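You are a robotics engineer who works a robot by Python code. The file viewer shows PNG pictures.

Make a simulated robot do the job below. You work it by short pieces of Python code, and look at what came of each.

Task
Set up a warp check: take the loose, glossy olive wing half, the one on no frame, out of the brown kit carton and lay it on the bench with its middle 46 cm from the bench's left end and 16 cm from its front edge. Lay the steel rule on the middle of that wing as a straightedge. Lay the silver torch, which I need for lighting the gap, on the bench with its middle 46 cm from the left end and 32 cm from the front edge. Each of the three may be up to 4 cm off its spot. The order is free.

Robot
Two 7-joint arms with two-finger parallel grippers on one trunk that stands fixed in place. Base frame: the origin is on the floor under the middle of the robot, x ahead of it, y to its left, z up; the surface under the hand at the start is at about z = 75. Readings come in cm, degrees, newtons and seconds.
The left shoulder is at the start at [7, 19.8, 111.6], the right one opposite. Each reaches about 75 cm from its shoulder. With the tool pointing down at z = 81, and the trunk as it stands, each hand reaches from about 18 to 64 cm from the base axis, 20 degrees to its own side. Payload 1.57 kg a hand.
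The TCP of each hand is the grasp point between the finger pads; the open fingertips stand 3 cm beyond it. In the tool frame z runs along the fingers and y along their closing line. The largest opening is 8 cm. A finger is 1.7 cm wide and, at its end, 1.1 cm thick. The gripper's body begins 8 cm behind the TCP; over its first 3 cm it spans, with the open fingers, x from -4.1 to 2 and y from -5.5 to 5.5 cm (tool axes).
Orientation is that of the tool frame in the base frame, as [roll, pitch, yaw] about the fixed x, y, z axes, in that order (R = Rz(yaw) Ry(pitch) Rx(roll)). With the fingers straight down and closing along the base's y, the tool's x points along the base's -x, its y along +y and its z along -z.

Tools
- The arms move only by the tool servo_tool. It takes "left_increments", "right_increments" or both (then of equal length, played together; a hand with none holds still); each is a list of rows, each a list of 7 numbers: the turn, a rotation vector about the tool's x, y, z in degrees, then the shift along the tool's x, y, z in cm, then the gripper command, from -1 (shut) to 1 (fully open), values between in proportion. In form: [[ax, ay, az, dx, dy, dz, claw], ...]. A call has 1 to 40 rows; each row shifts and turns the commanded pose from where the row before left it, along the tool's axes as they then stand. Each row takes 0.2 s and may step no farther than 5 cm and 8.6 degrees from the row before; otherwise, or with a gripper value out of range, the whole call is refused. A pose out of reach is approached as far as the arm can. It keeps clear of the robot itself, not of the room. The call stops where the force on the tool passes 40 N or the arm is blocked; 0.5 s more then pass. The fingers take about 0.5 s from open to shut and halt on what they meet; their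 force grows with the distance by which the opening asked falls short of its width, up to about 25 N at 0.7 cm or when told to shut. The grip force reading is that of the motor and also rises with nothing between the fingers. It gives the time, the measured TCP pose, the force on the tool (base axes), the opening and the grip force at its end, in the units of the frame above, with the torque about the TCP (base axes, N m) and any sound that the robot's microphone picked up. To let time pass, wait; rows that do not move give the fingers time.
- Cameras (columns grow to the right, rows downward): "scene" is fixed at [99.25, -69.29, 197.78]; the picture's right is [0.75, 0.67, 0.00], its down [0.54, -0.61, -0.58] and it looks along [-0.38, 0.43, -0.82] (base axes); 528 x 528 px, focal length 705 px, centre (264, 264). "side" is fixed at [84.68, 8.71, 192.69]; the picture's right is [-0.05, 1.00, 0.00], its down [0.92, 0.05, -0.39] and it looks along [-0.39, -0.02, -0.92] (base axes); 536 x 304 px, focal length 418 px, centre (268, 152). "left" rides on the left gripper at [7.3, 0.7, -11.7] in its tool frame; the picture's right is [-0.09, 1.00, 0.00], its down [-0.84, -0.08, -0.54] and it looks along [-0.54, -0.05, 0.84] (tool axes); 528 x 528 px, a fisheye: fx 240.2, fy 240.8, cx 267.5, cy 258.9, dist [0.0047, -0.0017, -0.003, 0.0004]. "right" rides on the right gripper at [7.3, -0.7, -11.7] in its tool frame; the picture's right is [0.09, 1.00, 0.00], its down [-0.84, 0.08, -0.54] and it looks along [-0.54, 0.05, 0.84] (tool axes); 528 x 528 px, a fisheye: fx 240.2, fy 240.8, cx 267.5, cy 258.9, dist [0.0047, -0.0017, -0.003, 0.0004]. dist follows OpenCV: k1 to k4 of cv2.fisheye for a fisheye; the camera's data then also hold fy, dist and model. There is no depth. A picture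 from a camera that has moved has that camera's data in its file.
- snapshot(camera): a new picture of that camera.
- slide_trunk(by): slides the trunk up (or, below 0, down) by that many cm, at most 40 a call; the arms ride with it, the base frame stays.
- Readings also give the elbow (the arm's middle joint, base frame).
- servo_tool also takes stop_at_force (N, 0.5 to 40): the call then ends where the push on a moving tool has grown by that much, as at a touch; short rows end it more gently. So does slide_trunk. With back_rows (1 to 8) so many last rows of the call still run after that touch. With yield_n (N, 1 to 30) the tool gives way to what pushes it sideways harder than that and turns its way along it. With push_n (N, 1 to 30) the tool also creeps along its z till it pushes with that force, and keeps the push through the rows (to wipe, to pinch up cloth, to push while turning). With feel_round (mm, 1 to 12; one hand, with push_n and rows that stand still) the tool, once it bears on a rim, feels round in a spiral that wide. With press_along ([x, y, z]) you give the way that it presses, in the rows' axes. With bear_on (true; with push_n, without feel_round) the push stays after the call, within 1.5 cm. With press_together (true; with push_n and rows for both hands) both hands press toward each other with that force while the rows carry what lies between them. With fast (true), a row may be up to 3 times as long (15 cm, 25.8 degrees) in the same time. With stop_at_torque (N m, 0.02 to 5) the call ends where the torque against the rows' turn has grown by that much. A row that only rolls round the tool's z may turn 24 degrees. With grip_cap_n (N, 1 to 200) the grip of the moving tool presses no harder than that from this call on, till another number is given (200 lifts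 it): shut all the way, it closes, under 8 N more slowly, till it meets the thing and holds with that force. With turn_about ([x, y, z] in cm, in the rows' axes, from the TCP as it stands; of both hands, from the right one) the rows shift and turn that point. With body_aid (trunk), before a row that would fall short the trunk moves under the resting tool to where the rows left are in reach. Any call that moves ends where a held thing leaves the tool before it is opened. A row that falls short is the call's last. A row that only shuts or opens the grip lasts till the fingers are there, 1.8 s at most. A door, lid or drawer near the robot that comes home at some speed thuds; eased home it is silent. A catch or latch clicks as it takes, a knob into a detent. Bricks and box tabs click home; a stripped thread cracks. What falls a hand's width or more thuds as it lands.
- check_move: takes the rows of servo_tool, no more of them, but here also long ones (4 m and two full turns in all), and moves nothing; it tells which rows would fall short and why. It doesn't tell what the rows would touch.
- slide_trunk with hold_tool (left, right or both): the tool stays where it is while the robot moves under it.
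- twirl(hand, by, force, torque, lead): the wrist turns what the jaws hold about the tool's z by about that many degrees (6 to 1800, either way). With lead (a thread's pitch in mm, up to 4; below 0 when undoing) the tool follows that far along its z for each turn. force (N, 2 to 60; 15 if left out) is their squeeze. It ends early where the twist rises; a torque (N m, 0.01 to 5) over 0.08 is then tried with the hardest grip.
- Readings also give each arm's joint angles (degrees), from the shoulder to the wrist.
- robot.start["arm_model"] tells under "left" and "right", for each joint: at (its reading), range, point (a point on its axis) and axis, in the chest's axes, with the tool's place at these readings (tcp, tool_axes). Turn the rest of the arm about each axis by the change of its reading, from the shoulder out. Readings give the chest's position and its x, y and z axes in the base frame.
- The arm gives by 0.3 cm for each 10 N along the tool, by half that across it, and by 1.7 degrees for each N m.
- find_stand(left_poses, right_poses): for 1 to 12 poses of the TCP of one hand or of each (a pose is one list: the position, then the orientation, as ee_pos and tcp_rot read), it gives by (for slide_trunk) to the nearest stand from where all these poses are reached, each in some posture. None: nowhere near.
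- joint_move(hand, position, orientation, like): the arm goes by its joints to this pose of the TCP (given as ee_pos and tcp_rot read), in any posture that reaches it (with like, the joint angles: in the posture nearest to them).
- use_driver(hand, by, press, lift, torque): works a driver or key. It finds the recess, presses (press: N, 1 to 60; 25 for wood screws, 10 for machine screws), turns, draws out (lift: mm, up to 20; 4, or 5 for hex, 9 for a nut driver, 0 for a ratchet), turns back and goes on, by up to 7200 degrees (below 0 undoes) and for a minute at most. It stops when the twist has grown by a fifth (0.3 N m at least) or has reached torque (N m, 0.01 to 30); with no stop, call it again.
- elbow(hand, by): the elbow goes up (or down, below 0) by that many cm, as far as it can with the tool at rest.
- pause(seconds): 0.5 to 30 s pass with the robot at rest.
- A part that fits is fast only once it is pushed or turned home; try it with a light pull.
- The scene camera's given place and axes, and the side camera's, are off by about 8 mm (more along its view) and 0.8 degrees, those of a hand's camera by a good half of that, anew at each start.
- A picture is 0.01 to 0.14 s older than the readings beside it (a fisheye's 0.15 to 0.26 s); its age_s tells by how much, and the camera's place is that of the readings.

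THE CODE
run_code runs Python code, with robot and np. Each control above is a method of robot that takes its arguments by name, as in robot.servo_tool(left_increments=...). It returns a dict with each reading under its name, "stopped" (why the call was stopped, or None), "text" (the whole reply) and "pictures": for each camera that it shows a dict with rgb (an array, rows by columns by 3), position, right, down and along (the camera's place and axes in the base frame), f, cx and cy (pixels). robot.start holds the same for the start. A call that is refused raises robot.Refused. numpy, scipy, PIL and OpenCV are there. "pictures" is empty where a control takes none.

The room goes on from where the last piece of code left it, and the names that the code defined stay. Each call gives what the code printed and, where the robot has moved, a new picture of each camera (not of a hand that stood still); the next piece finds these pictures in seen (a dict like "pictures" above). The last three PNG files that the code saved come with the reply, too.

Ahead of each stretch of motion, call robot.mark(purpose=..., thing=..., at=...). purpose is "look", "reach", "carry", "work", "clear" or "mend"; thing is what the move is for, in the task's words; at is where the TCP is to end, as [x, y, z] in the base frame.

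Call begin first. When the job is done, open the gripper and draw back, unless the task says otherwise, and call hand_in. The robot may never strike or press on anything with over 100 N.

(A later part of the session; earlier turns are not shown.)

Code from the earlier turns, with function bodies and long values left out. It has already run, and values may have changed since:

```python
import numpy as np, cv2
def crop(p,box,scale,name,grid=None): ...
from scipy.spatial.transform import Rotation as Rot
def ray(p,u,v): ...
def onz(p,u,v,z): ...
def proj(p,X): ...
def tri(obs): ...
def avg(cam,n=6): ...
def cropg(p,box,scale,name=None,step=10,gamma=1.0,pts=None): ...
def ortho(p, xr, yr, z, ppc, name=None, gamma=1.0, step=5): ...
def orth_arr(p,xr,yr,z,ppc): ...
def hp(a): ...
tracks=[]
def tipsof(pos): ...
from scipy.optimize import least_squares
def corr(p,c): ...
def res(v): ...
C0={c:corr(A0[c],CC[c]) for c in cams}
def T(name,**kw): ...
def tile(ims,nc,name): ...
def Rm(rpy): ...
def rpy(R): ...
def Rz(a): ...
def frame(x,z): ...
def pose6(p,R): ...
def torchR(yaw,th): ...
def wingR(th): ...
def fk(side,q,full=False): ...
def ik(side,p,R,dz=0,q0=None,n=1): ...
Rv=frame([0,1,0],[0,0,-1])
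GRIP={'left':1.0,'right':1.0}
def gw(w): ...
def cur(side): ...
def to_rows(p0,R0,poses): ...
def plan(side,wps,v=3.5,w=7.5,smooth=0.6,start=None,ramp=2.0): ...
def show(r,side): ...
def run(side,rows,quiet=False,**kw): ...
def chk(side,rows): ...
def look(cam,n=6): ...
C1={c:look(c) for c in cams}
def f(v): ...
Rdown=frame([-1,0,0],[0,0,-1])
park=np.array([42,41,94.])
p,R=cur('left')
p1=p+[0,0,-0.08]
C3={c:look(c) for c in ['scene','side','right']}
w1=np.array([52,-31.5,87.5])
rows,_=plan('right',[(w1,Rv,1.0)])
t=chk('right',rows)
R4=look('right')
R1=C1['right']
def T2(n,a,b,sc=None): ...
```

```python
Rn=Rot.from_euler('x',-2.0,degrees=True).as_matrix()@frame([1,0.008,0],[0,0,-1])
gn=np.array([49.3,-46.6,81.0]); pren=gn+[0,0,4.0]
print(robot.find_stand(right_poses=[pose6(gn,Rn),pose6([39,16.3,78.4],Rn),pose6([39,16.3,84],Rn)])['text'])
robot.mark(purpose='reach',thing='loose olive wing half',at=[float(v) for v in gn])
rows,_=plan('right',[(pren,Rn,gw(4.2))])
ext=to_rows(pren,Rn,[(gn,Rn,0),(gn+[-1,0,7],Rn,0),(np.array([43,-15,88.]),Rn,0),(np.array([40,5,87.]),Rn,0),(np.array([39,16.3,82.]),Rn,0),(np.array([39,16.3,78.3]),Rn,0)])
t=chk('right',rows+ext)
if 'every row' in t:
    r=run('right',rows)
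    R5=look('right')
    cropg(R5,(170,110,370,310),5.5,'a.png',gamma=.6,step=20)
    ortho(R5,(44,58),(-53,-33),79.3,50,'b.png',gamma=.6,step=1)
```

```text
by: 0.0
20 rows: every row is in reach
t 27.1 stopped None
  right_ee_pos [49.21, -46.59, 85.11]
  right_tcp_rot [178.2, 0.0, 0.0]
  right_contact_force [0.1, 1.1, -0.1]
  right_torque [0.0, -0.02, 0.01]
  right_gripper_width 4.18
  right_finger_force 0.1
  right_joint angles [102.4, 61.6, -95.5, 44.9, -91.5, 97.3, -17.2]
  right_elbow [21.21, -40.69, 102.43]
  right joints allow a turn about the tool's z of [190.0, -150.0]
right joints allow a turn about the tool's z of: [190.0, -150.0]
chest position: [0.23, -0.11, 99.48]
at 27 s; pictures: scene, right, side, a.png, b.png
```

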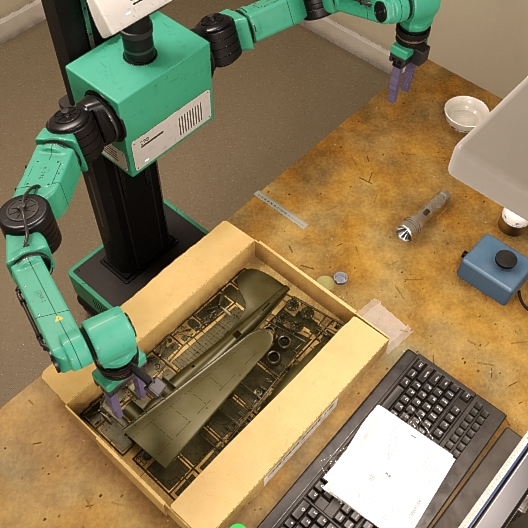

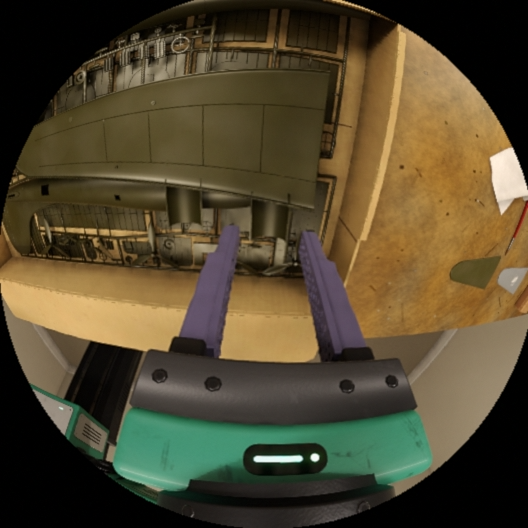

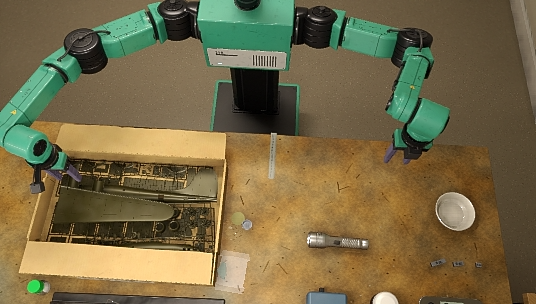

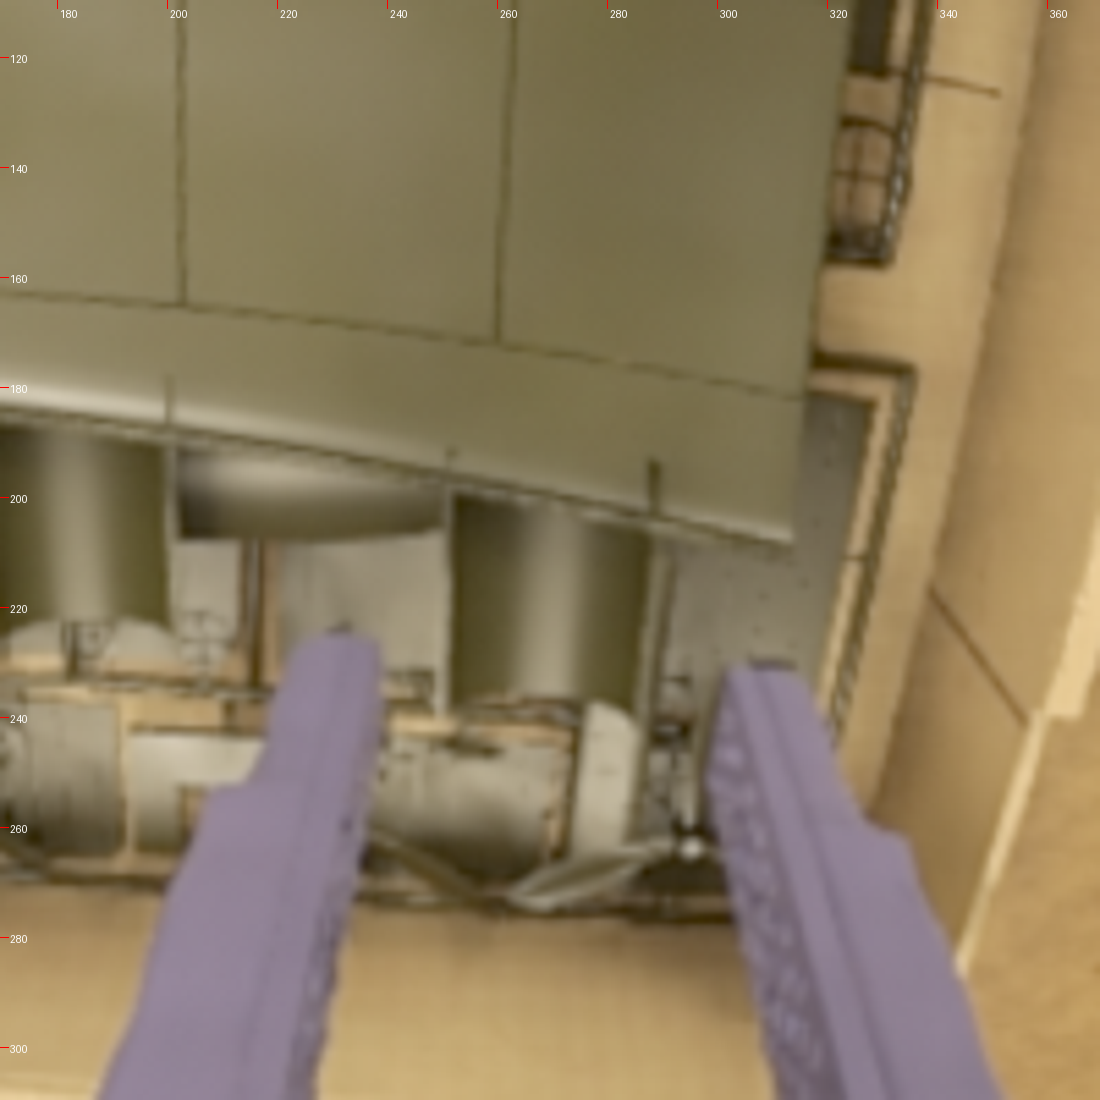

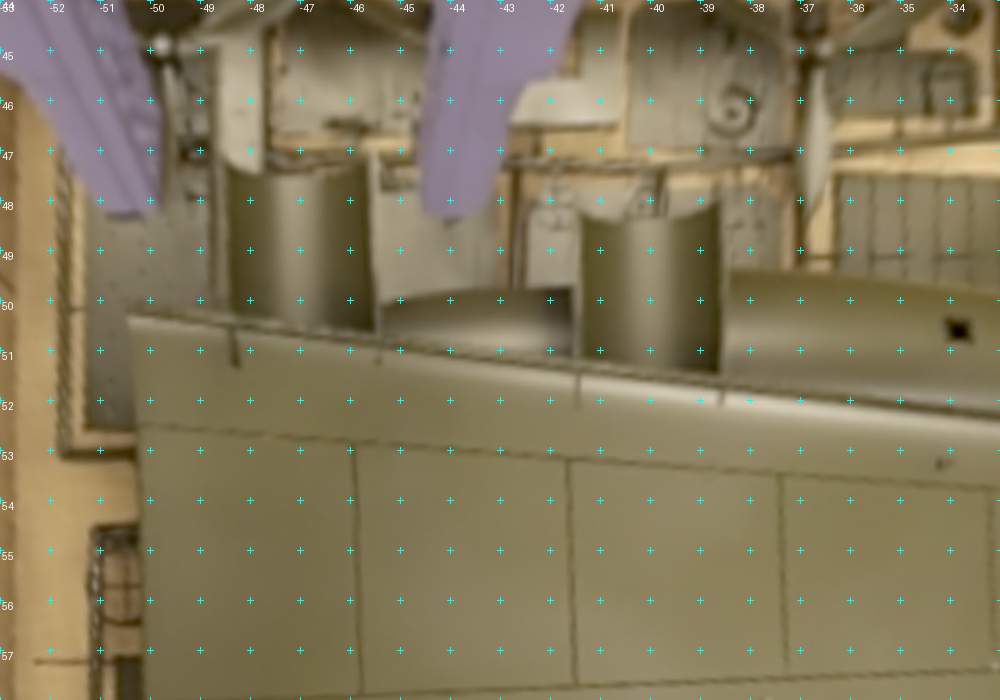

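```python
def po(p,x,y,z): return tuple(proj(p,[x,y,z]))
V={'R0':C0['right'],'R1':R1,'R4':R4,'R5':R5,'sc':C0['scene'],'sd':C0['side']}
F={'poke1':dict(R5=(288.3,193),R4=(253.5,331.3),R1=(65,234.3)),
'poke2':dict(R5=(200,178),R4=(264,290),R1=(94.6,239)),
'rootLE':dict(R5=(313.5,208),R4=(245.5,343),R1=(55.5,229.7),sc=po(C3['scene'],50.75,-49.8,79.3)),
'hole':dict(R5=po(R5,50.6,-33.85,79.3),R4=(251.8,215.3),R1=(135.3,227),sc=(192.5,365.5),sd=(123.5,189.5),R0=(164.7,200.5)),
'dot':dict(R5=po(R5,53.28,-34.15,79.3),R4=(282,226.7),R1=(133.2,246.5)),
'win':dict(R5=(44.5,189),R4=(275.3,103.3),sc=(236.5,333.7),sd=(160.3,196.5),R0=(218.3,207.7)),
'n1a':dict(R5=(250,240),R4=(222,316),sc=po(C3['scene'],47.7,-44.95,79.3)),
'n1b':dict(R5=(286.5,244),R4=(223,332.3),sc=po(C3['scene'],47.7,-47.8,79.3)),
'n2a':dict(R5=po(R5,47.9,-38.55,79.3),R4=(227.5,269),sc=po(C3['scene'],48.45,-37.9,79.3)),
'pl1':dict(R5=(260,171.7),sc=po(C3['scene'],53.3,-45.4,79.3),R1=po(R1,53.05,-44.5,79.3)),
'pl2':dict(R5=(202.8,165),sc=po(C3['scene'],53.6,-41.05,79.3),R1=po(R1,53.3,-40.25,79.3),R4=(273,291.3)),
'cowl2':dict(R4=(372.5,109.5),sc=(273.3,355.7),sd=(159.3,226.7),R0=(224,247)),
'rootTE':dict(R5=(329.5,71),R4=(324.3,342.3),R1=(73,278),sc=(166,468))}
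p5,Rr5=cur('right')
def views(v): return {k:corr(p,v[:6] if k[0]=='R' else (v[6:12] if k=='sc' else v[12:18])) for k,p in V.items()}
def rs(v):
    W=views(v); r=[]
    for n,o in F.items():
        X,_=tri([(W[k],*uv) for k,uv in o.items()])
        for k,uv in o.items(): r+=list((proj(W[k],X)-uv)/0.8)
    for (xy,tr) in tracks[::6]:
        ks=[(a,b) for a,b in (('right','R0'),('scene','sc'),('side','sd')) if a in tr]
        Ps=np.array([onz(W[b],*tr[a],75.33)[:2] for a,b in ks]); r+=list(((Ps-Ps.mean(0))/0.15).ravel())
    m=(proj(W['R5'],p5+Rr5@[.8,2.2,3])+proj(W['R5'],p5+Rr5@[.8,-2.2,3]))/2
    r+=list((m-np.array([237.5+301.5,225+230.5])/2)/[0.7,2])
    r+=list(v/np.tile([.3,.3,.3,.3,.3,.4],3))
    return np.array(r)
s2=least_squares(rs,np.zeros(18),loss='soft_l1'); print(s2.x,s2.cost,0.5*np.sum(rs(np.zeros(18))**2))
W=views(s2.x); FX={}
for n,o in F.items():
    FX[n],e=tri([(W[k],*uv) for k,uv in o.items()]); print(n,FX[n],e)
for uv in [(250,240),(286.5,244),(251,198),(288,204)]: print(onz(W['R5'],*uv,FX['n1a'][2]))
```

```text
[-0.05 -0.09  0.11 -0.24 -0.19 -0.1  -0.03 -0.09  0.16 -0.09 -0.01 -0.32  0.05 -0.1   0.13 -0.08 -0.02  0.02] 22.860828974215984 398.5717415590802
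poke1 [ 51.52 -48.    79.32] [0.05, 0.03, 0.03]
poke2 [ 52.29 -41.09  79.02] [0.01, 0.03, 0.03]
rootLE [ 50.57 -50.17  79.57] [0.08, 0.1, 0.04, 0.04]
hole [ 50.37 -32.74  78.09] [0.05, 0.1, 0.18, 0.05, 0.11, 0.03]
dot [ 53.38 -33.48  78.71] [0.03, 0.16, 0.14]
win [ 51.64 -22.07  77.61] [0.1, 0.09, 0.08, 0.03, 0.05]
n1a [ 47.47 -45.31  79.54] [0.1, 0.03, 0.08]
n1b [ 47.5  -48.25  79.75] [0.18, 0.07, 0.12]
n2a [ 48.21 -38.28  79.38] [0.06, 0.02, 0.04]
pl1 [ 52.99 -45.6   78.76] [0.11, 0.15, 0.24]
pl2 [ 53.3  -41.24  78.81] [0.05, 0.13, 0.21, 0.08]
cowl2 [ 60.18 -20.94  77.87] [0.11, 0.08, 0.09, 0.13]
rootTE [ 61.27 -49.83  79.48] [0.02, 0.22, 0.25, 0.05]
[ 47.35 -45.28  79.54]
[ 47.18 -48.37  79.54]
[ 51.   -45.15  79.54]
[ 50.73 -48.03  79.54]
at 27 s; pictures: none, as the robot has not moved
```

```python
CC2=s2.x[:6].copy()
def lookR(n=6): return corr(look('right',n),CC2)
Rn=Rot.from_euler('x',-2.0,degrees=True).as_matrix()@Rz(2.0)@frame([1,0,0],[0,0,-1])
rim=np.array([49.15,-46.7,79.55]); gn=rim-1.62*Rn[:,2]
robot.mark(purpose='reach',thing='loose olive wing half',at=[float(v) for v in gn])
rows,_=plan('right',[(gn,Rn,gw(4.2))],v=0.6,ramp=0)
r=run('right',rows,stop_at_force=4); print(gn)
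if r['stopped'] is None:
    r=run('right',[[0,0,0,0,0,0,-1]],grip_cap_n=20)
```

```text
t 29.1 stopped None
  right_ee_pos [49.07, -46.57, 81.01]
  right_tcp_rot [177.8, 0.1, 2.1]
  right_contact_force [-0.3, -0.1, 0.8]
  right_torque [0.01, -0.02, -0.02]
  right_gripper_width 4.18
  right_finger_force 0.0
  right_joint angles [97.1, 63.2, -95.6, 47.5, -90.2, 91.9, -18.0]
  right_elbow [20.49, -40.99, 101.1]
  right joints allow a turn about the tool's z of [190.0, -150.0]
right joints allow a turn about the tool's z of: [190.0, -150.0]
chest position: [0.22, -0.11, 99.48]
[ 49.15 -46.64  81.17]
t 30.1 stopped None
  right_ee_pos [49.14, -46.59, 81.3]
  right_tcp_rot [177.8, 0.2, 2.1]
  right_contact_force [0.4, 0.5, 0.2]
  right_mean force [-0.04, 0.07, 0.12]
  right_torque [-0.04, 0.0, 0.01]
  right_gripper_width 2.99
  right_finger_force 19.6
  right_joint angles [97.2, 63.2, -95.6, 47.5, -90.3, 92.1, -18.0]
  right_elbow [20.49, -40.99, 101.1]
  right joints allow a turn about the tool's z of [190.0, -150.0]
right joints allow a turn about the tool's z of: [190.0, -150.0]
chest position: [0.22, -0.12, 99.48]
at 30 s; pictures: scene, right, side
```

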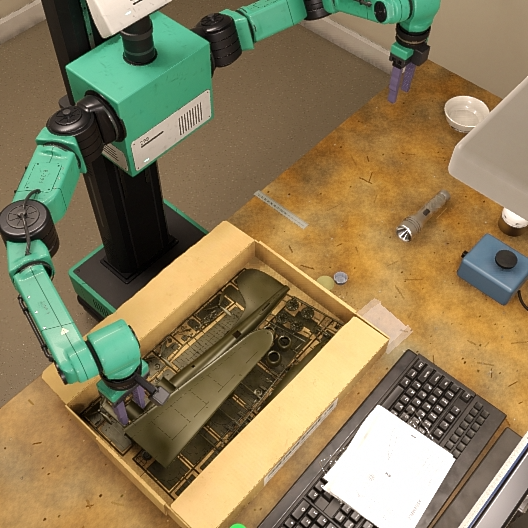

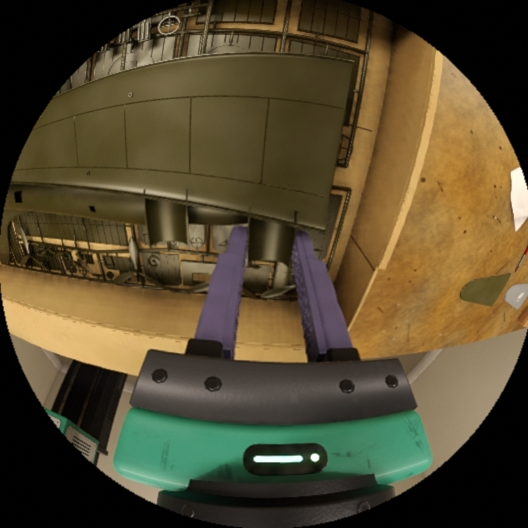

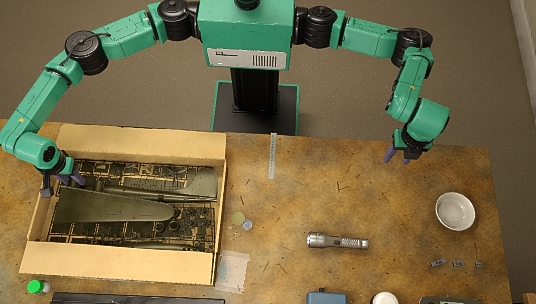

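```python
R6=lookR(); pG,RG=cur('right')
wmid=np.array([55.4,-34.4,79.0]); ptgt=pG+np.array([45.3,28.6,0])-[wmid[0],wmid[1],0]; ptgt[2]=78.4; print(ptgt)
robot.mark(purpose='carry',thing='loose olive wing half',at=[float(v) for v in ptgt])
rows,_=plan('right',[(pG+[-0.8,1.0,6.5],RG,-1)],v=1.4,ramp=3)
r=run('right',rows)
R7=lookR()
tile([cropg(R6,(0,20,400,300),1.7,gamma=.7,step=50),cropg(R7,(0,20,400,300),1.7,gamma=.7,step=50)],2,'a.png')
```

```text
[39.04 16.41 78.4 ]
t 31.9 stopped None
  right_ee_pos [48.44, -45.62, 87.75]
  right_tcp_rot [177.7, 0.2, 2.1]
  right_contact_force [-0.9, -0.2, 0.2]
  right_torque [-0.03, 0.02, -0.01]
  right_gripper_width 2.99
  right_finger_force 19.6
  right_joint angles [105.4, 63.0, -93.7, 49.1, -93.6, 101.6, -16.8]
  right_elbow [20.43, -40.84, 102.92]
  right joints allow a turn about the tool's z of [190.0, -150.0]
right joints allow a turn about the tool's z of: [190.0, -150.0]
chest position: [0.22, -0.11, 99.48]
at 32 s; pictures: scene, right, side, a.png
```

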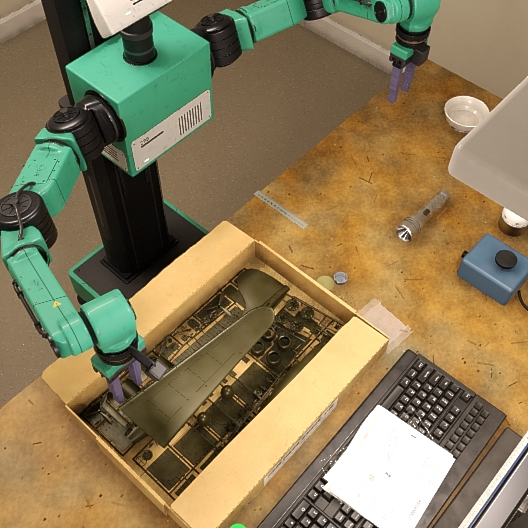

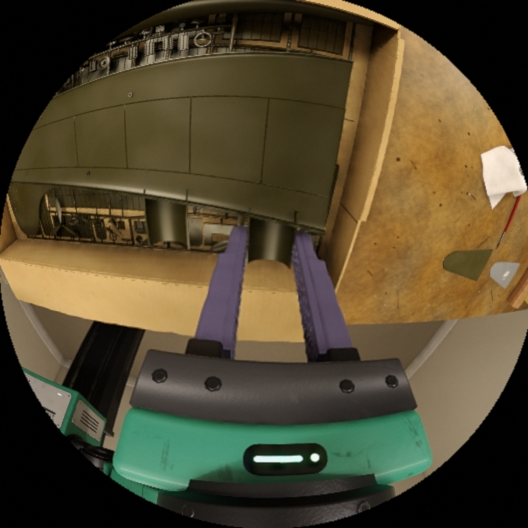

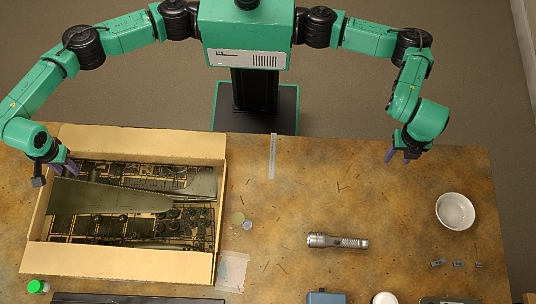

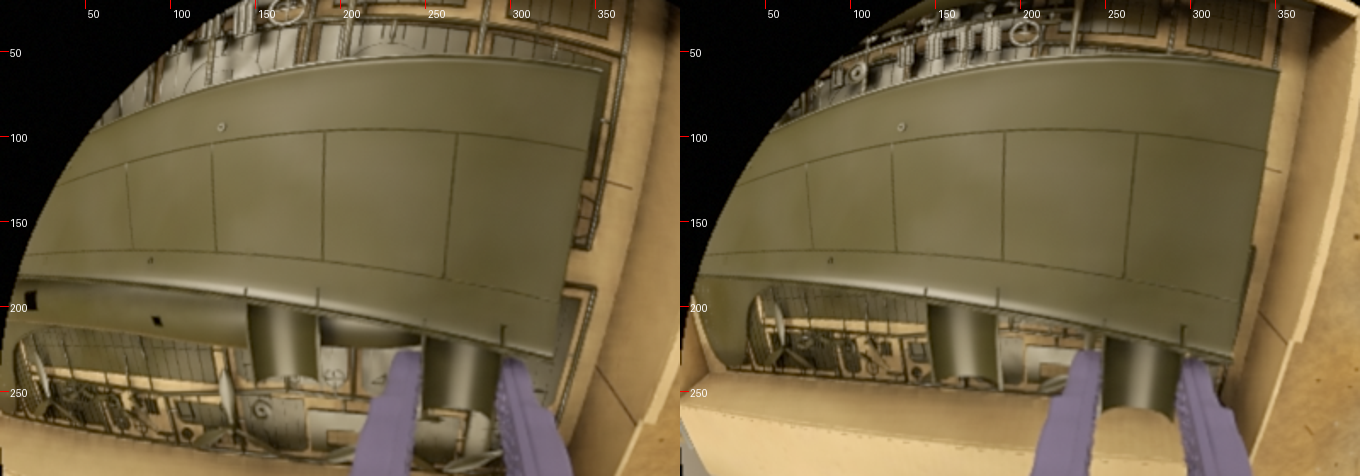

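```python
Rpl=Rot.from_euler('x',1.3,degrees=True).as_matrix()@RG
rows,poses=plan('right',[([41.0,4,87.5],Rpl,-1),([39.1,15.8,84],Rpl,-1),(ptgt+[0,0,1.0],Rpl,-1)],v=3.0,ramp=4,smooth=1.0)
t=chk('right',rows)
if 'every row' in t:
    r=run('right',rows)
    if r['stopped'] is None:
        rows,_=plan('right',[(ptgt+[0,0,-0.4],Rpl,-1)],v=0.15,ramp=0)
        r=run('right',rows,stop_at_force=2)
```

```text
27 rows: every row is in reach
t 37.9 stopped None
  right_ee_pos [38.77, 16.66, 79.51]
  right_tcp_rot [179.3, 0.3, 2.0]
  right_contact_force [-0.2, 0.8, -0.6]
  right_torque [-0.05, 0.04, -0.03]
  right_gripper_width 2.99
  right_finger_force 19.1
  right_joint angles [95.2, -14.8, -95.8, 52.7, -81.8, 88.1, 65.1]
  right_elbow [30.6, -10.8, 101.51]
  right joints allow a turn about the tool's z of [110.0, -230.0]
right joints allow a turn about the tool's z of: [110.0, -230.0]
chest position: [0.17, 0.12, 99.61]
t 41.0 stopped stopped in row 11 (right hand): the force on the tool changed by as much as was asked; the commanded pose now lies on the row's line, as far along as the tool got
  right_ee_pos [39.05, 16.51, 78.13]
  right_tcp_rot [179.1, -0.1, 2.3]
  right_contact_force [-0.1, -0.6, 0.0]
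  right_torque [-0.05, 0.03, 0.01]
  right_gripper_width 2.99
  right_finger_force 19.0
  right_joint angles [93.9, -14.5, -97.0, 53.1, -82.8, 86.6, 64.8]
  right_elbow [30.24, -11.1, 101.03]
  right joints allow a turn about the tool's z of [110.0, -230.0]
right joints allow a turn about the tool's z of: [110.0, -230.0]
chest position: [0.16, 0.12, 99.61]
stopped in row 11 (right hand): the force on the tool changed by as much as was asked; the commanded pose now lies on the row's line, as far along as the tool got
at 41 s; pictures: scene, right, side
```

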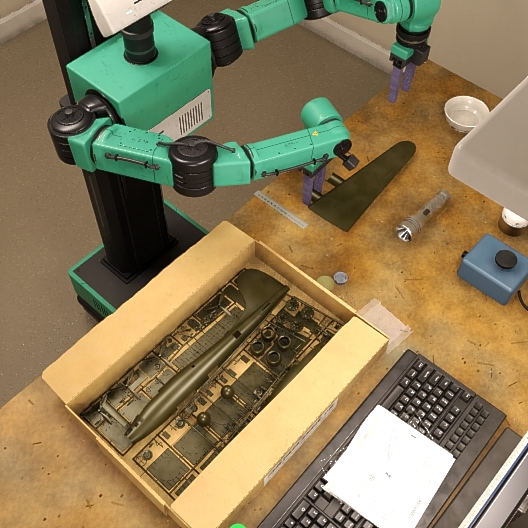

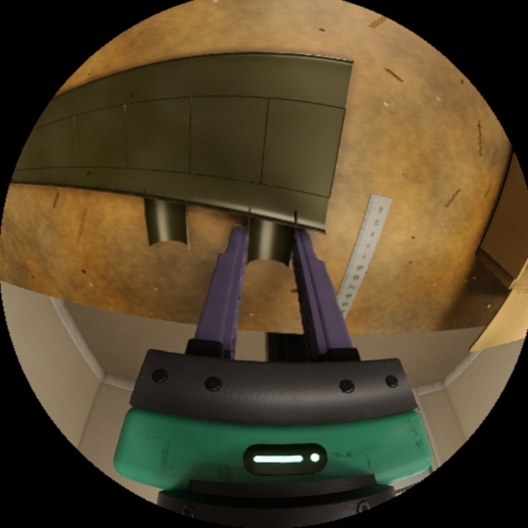

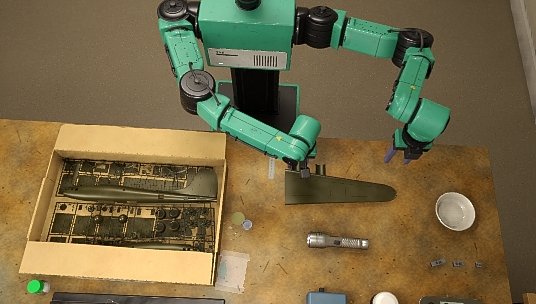

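```python
R8=lookR()
p,R=cur('right'); parkR=np.array([40,-20,93.])
robot.mark(purpose='clear',thing='loose olive wing half',at=[float(v) for v in parkR])
rows=[[0,0,0,0,0,0,gw(4.2)]]; GRIP['right']=gw(4.2)
rows+=plan('right',[(p+[-.3,0,9],R,None),(parkR,R,None)],ramp=3)[0]
t=chk('right',rows)
if 'every row' in t: r=run('right',rows)
C4={c:look(c) for c in ['scene','side','left']}
tile([ortho(C4[c],(26,56),(4,50),75.8,15,gamma=.6,step=2) for c in C4],2,'a.png')
cropg(R8,(320,180,410,330),6,'b.png')
```

```text
18 rows: every row is in reach
t 45.3 stopped None
  right_ee_pos [39.92, -20.15, 92.99]
  right_tcp_rot [179.1, -0.1, 2.3]
  right_contact_force [-0.4, -0.3, 0.0]
  right_torque [0.02, 0.0, -0.03]
  right_gripper_width 4.2
  right_finger_force 0.1
  right_joint angles [106.1, 59.1, -83.0, 97.9, -79.2, 109.7, 38.7]
  right_elbow [21.34, -39.99, 104.58]
  right joints allow a turn about the tool's z of [130.0, -210.0]
right joints allow a turn about the tool's z of: [130.0, -210.0]
chest position: [0.26, 0.07, 99.68]
at 45 s; pictures: scene, right, side, a.png, b.png
```

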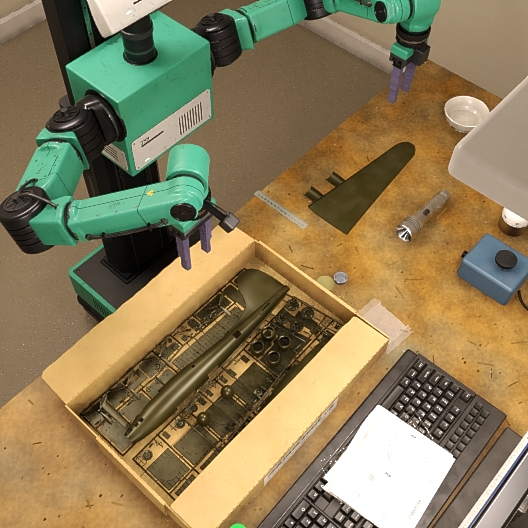

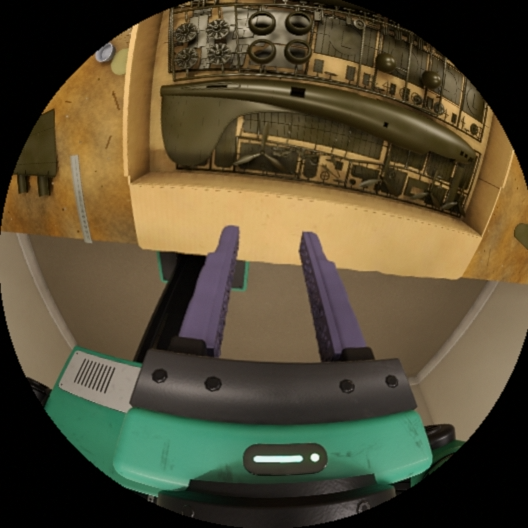

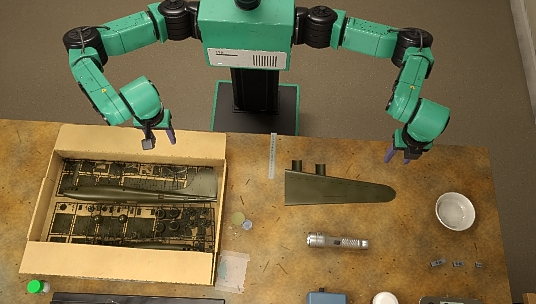

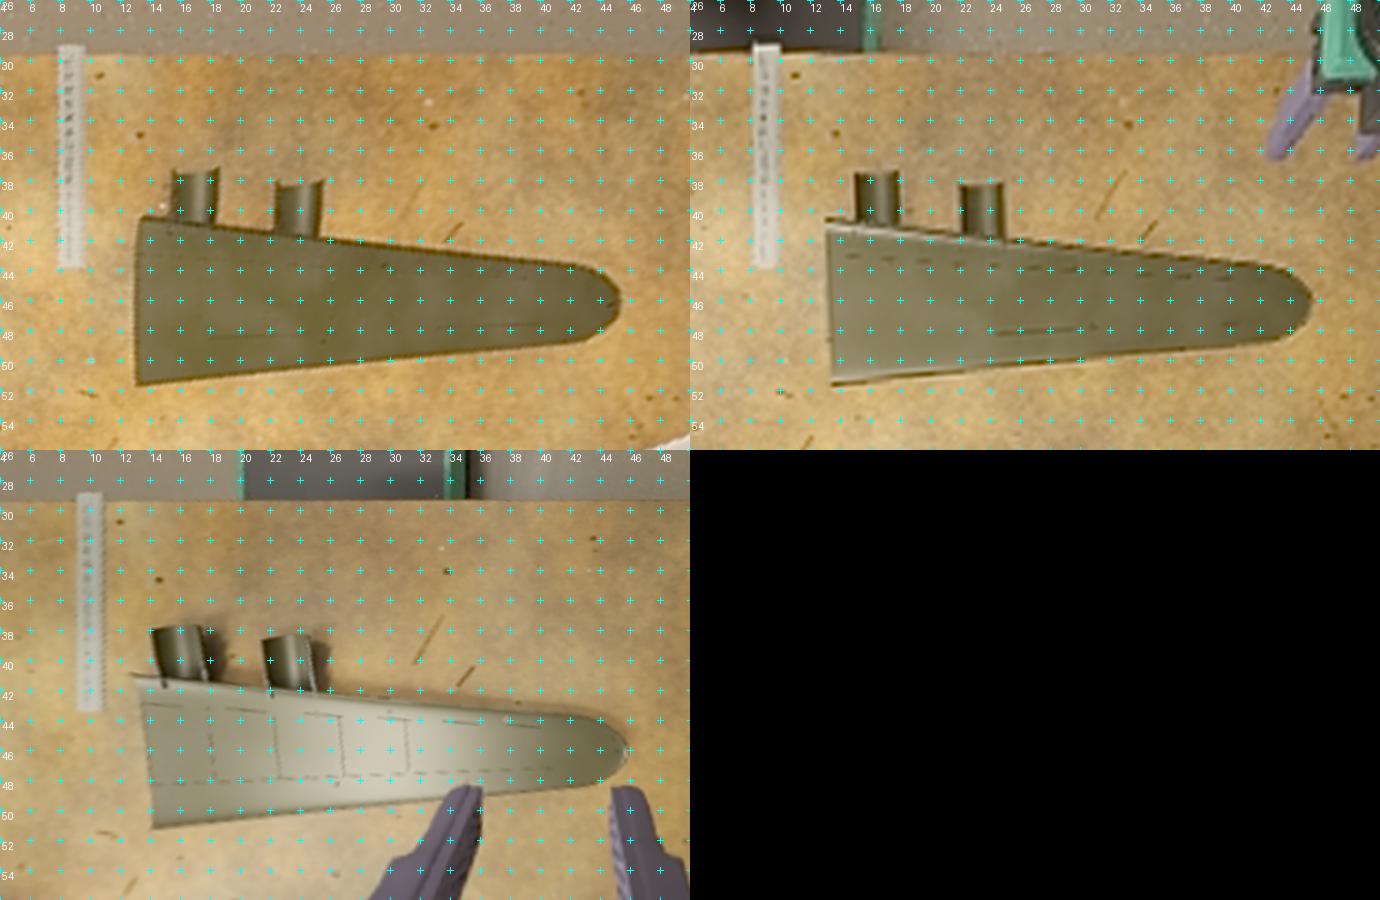

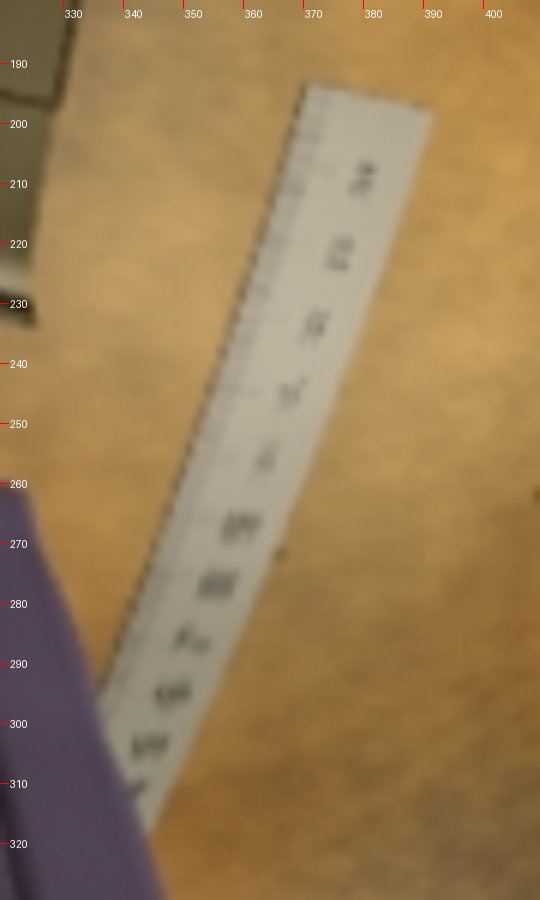

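```python
gr=np.array([36.2,9.0,78.15])
robot.mark(purpose='reach',thing='steel rule',at=[float(v) for v in gr])
rows,_=plan('left',[(gr+[0,0.5,6],Rdown,gw(3.0)),(gr+[0,0,1.5],Rdown,gw(3.0))],ramp=3)
t=chk('left',rows+[[0,0,0,0,0,1.7,0]])
if 'every row' in t:
    r=run('left',rows)
    L5=look('left')
    ortho(L5,(26,46),(2,16),75.35,50,'a.png',step=1)
    cropg(L5,(210,190,330,300),8,'b.png')
```

```text
15 rows: every row is in reach
t 49.1 stopped None
  left_ee_pos [36.41, 8.89, 79.59]
  left_tcp_rot [180.0, 0.2, -179.8]
  left_contact_force [-0.2, -0.4, 0.3]
  left_torque [0.01, -0.01, -0.01]
  left_gripper_width 3.06
  left_finger_force 0.1
  left_joint angles [95.7, 48.5, -92.9, 134.8, 93.2, -88.3, 86.3]
  left_elbow [25.78, 36.98, 101.27]
  left joints allow a turn about the tool's z of [250.0, -80.0]
left joints allow a turn about the tool's z of: [250.0, -80.0]
chest position: [0.2, 0.05, 99.64]
at 49 s; pictures: scene, left, side, a.png, b.png
```

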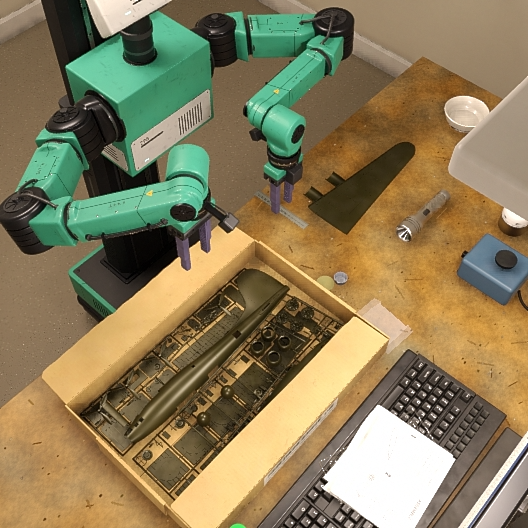

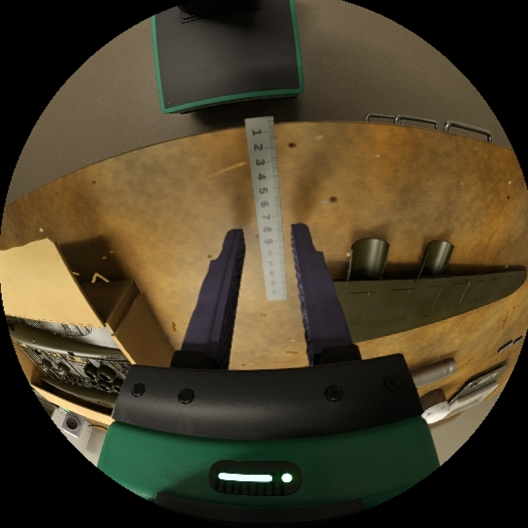

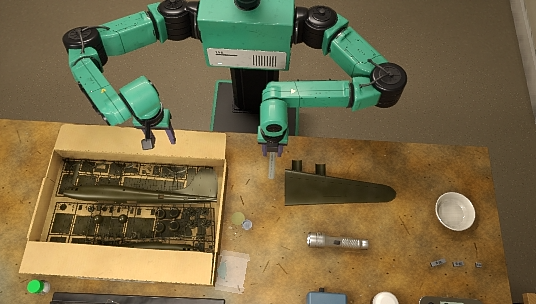

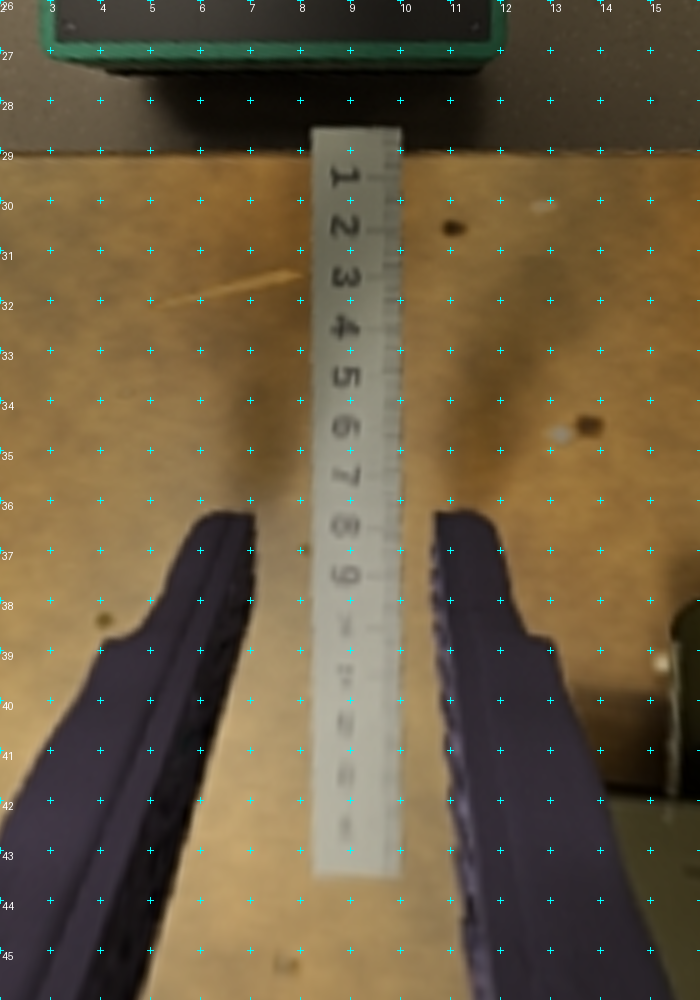

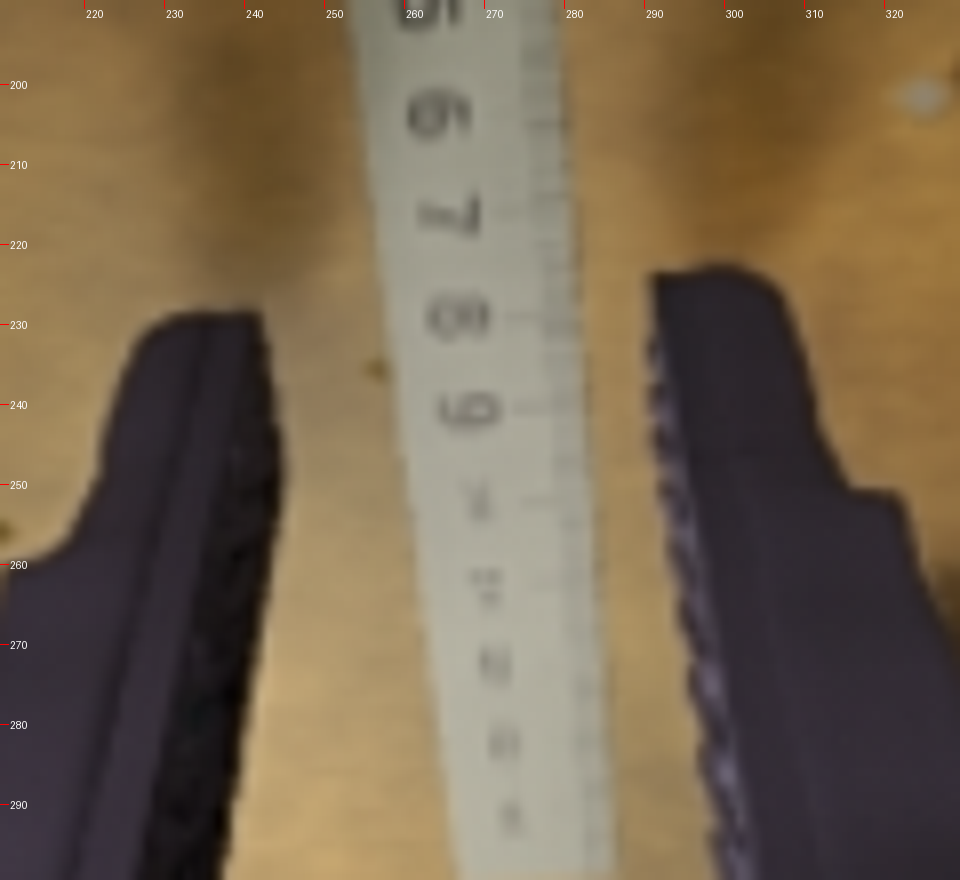

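```python
gr=np.array([36.1,9.1,77.95])
rows,_=plan('left',[(gr,Rdown,None)],v=0.2,ramp=0)
r=run('left',rows,stop_at_force=2.5)
g=GRIP['left']
r=run('left',[[0,0,0,0,0,0,g]]*2+[[0,0,0,0,0,0,-1]]*2,push_n=4,grip_cap_n=8)
L6=look('left'); cropg(L6,(210,190,330,300),8,'b.png',gamma=.7)
```

```text
t 51.3 stopped None
  left_ee_pos [36.06, 9.12, 78.02]
  left_tcp_rot [-179.9, -0.1, 179.7]
  left_contact_force [-0.1, -1.4, 1.6]
  left_torque [-0.03, 0.01, 0.01]
  left_gripper_width 3.07
  left_finger_force 0.1
  left_joint angles [93.7, 49.3, -94.7, 135.5, 90.3, -86.9, 85.9]
  left_elbow [25.46, 36.85, 100.55]
  left joints allow a turn about the tool's z of [250.0, -80.0]
left joints allow a turn about the tool's z of: [250.0, -80.0]
chest position: [0.18, 0.05, 99.65]
t 53.6 stopped None
  left_ee_pos [36.02, 9.09, 77.96]
  left_tcp_rot [180.0, -0.1, 179.8]
  left_contact_force [-0.4, 0.8, 2.0]
  left_mean force [-0.52, 0.28, 3.59]
  left_torque [-0.04, -0.05, 0.0]
  left_gripper_width 1.75
  left_finger_force 7.2
  left_joint angles [93.6, 49.2, -94.6, 135.4, 90.3, -87.0, 86.0]
  left_elbow [25.17, 36.76, 100.63]
  left joints allow a turn about the tool's z of [250.0, -80.0]
left joints allow a turn about the tool's z of: [250.0, -80.0]
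chest position: [0.2, 0.06, 99.64]
at 54 s; pictures: scene, left, side, b.png
```

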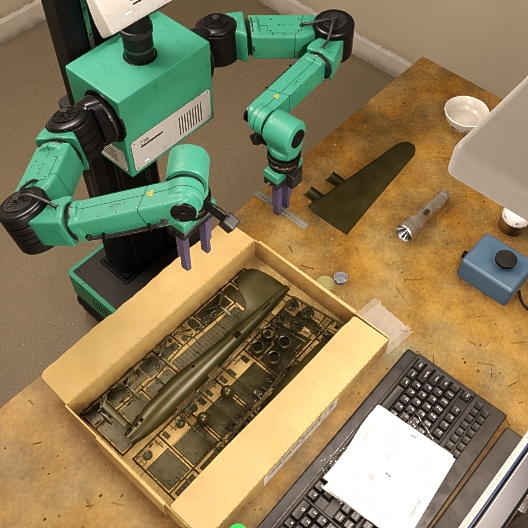

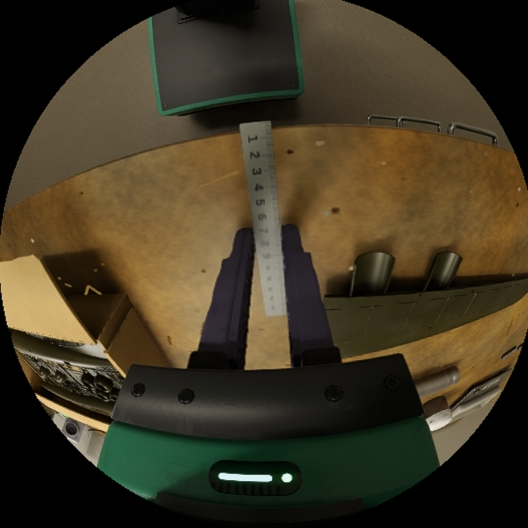

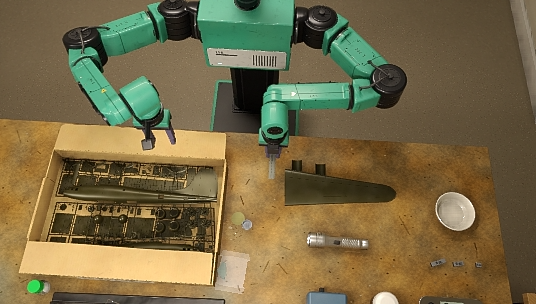

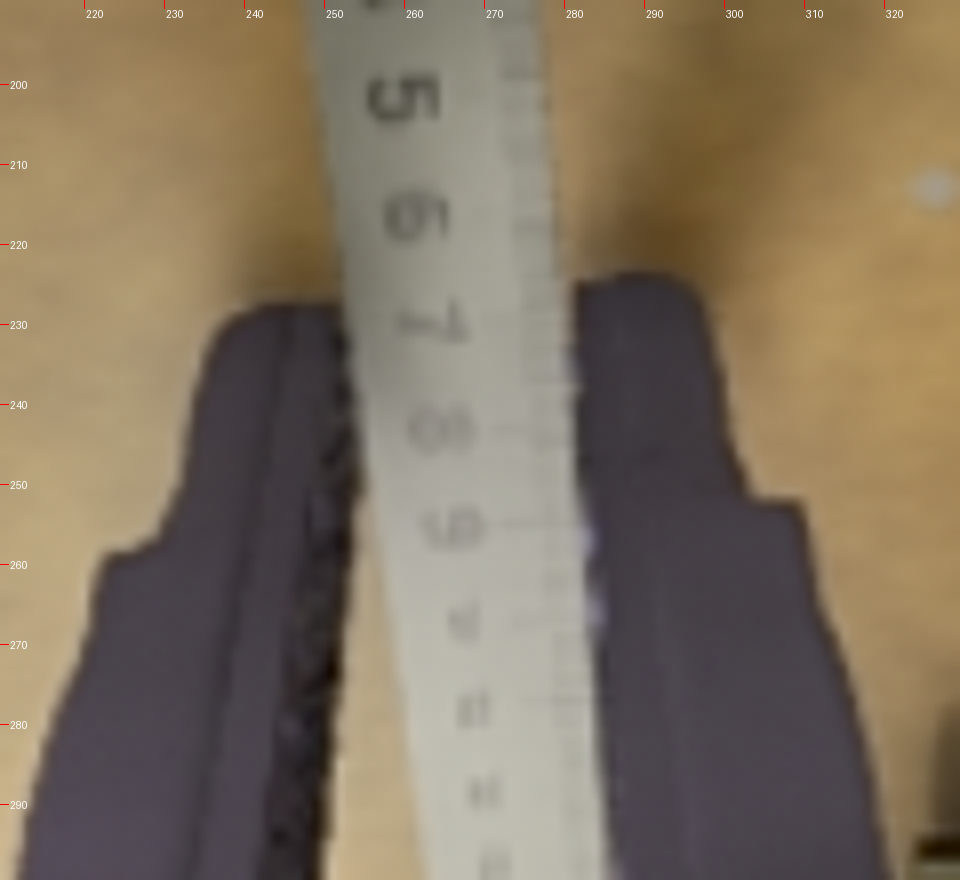

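```python
pR,RR=cur('left'); place=np.array([45.9,29.0,78.5])
robot.mark(purpose='carry',thing='steel rule',at=[float(v) for v in place])
rows,_=plan('left',[(pR+[0.2,0.2,3.2],RR,-1)],v=0.9,ramp=3)
r=run('left',rows)
L7=look('left'); tile([cropg(L6,(200,100,340,330),4,gamma=.7),cropg(L7,(200,100,340,330),4,gamma=.7)],2,'a.png')
tile([ortho(p,(36,54),(10,48),75.8,18,gamma=.6,step=2) for p in (C4['scene'],C4['side'],C4['left'],L7)],2,'b.png')
```

```text
t 55.3 stopped None
  left_ee_pos [36.28, 9.31, 80.9]
  left_tcp_rot [180.0, -0.2, 179.8]
  left_contact_force [0.7, 0.2, -0.1]
  left_torque [-0.02, 0.03, 0.01]
  left_gripper_width 1.75
  left_finger_force 7.3
  left_joint angles [96.6, 49.6, -90.3, 134.8, 96.4, -90.3, 85.0]
  left_elbow [25.21, 36.74, 101.9]
  left joints allow a turn about the tool's z of [250.0, -90.0]
left joints allow a turn about the tool's z of: [250.0, -90.0]
chest position: [0.2, 0.06, 99.64]
at 55 s; pictures: scene, left, side, a.png, b.png
```

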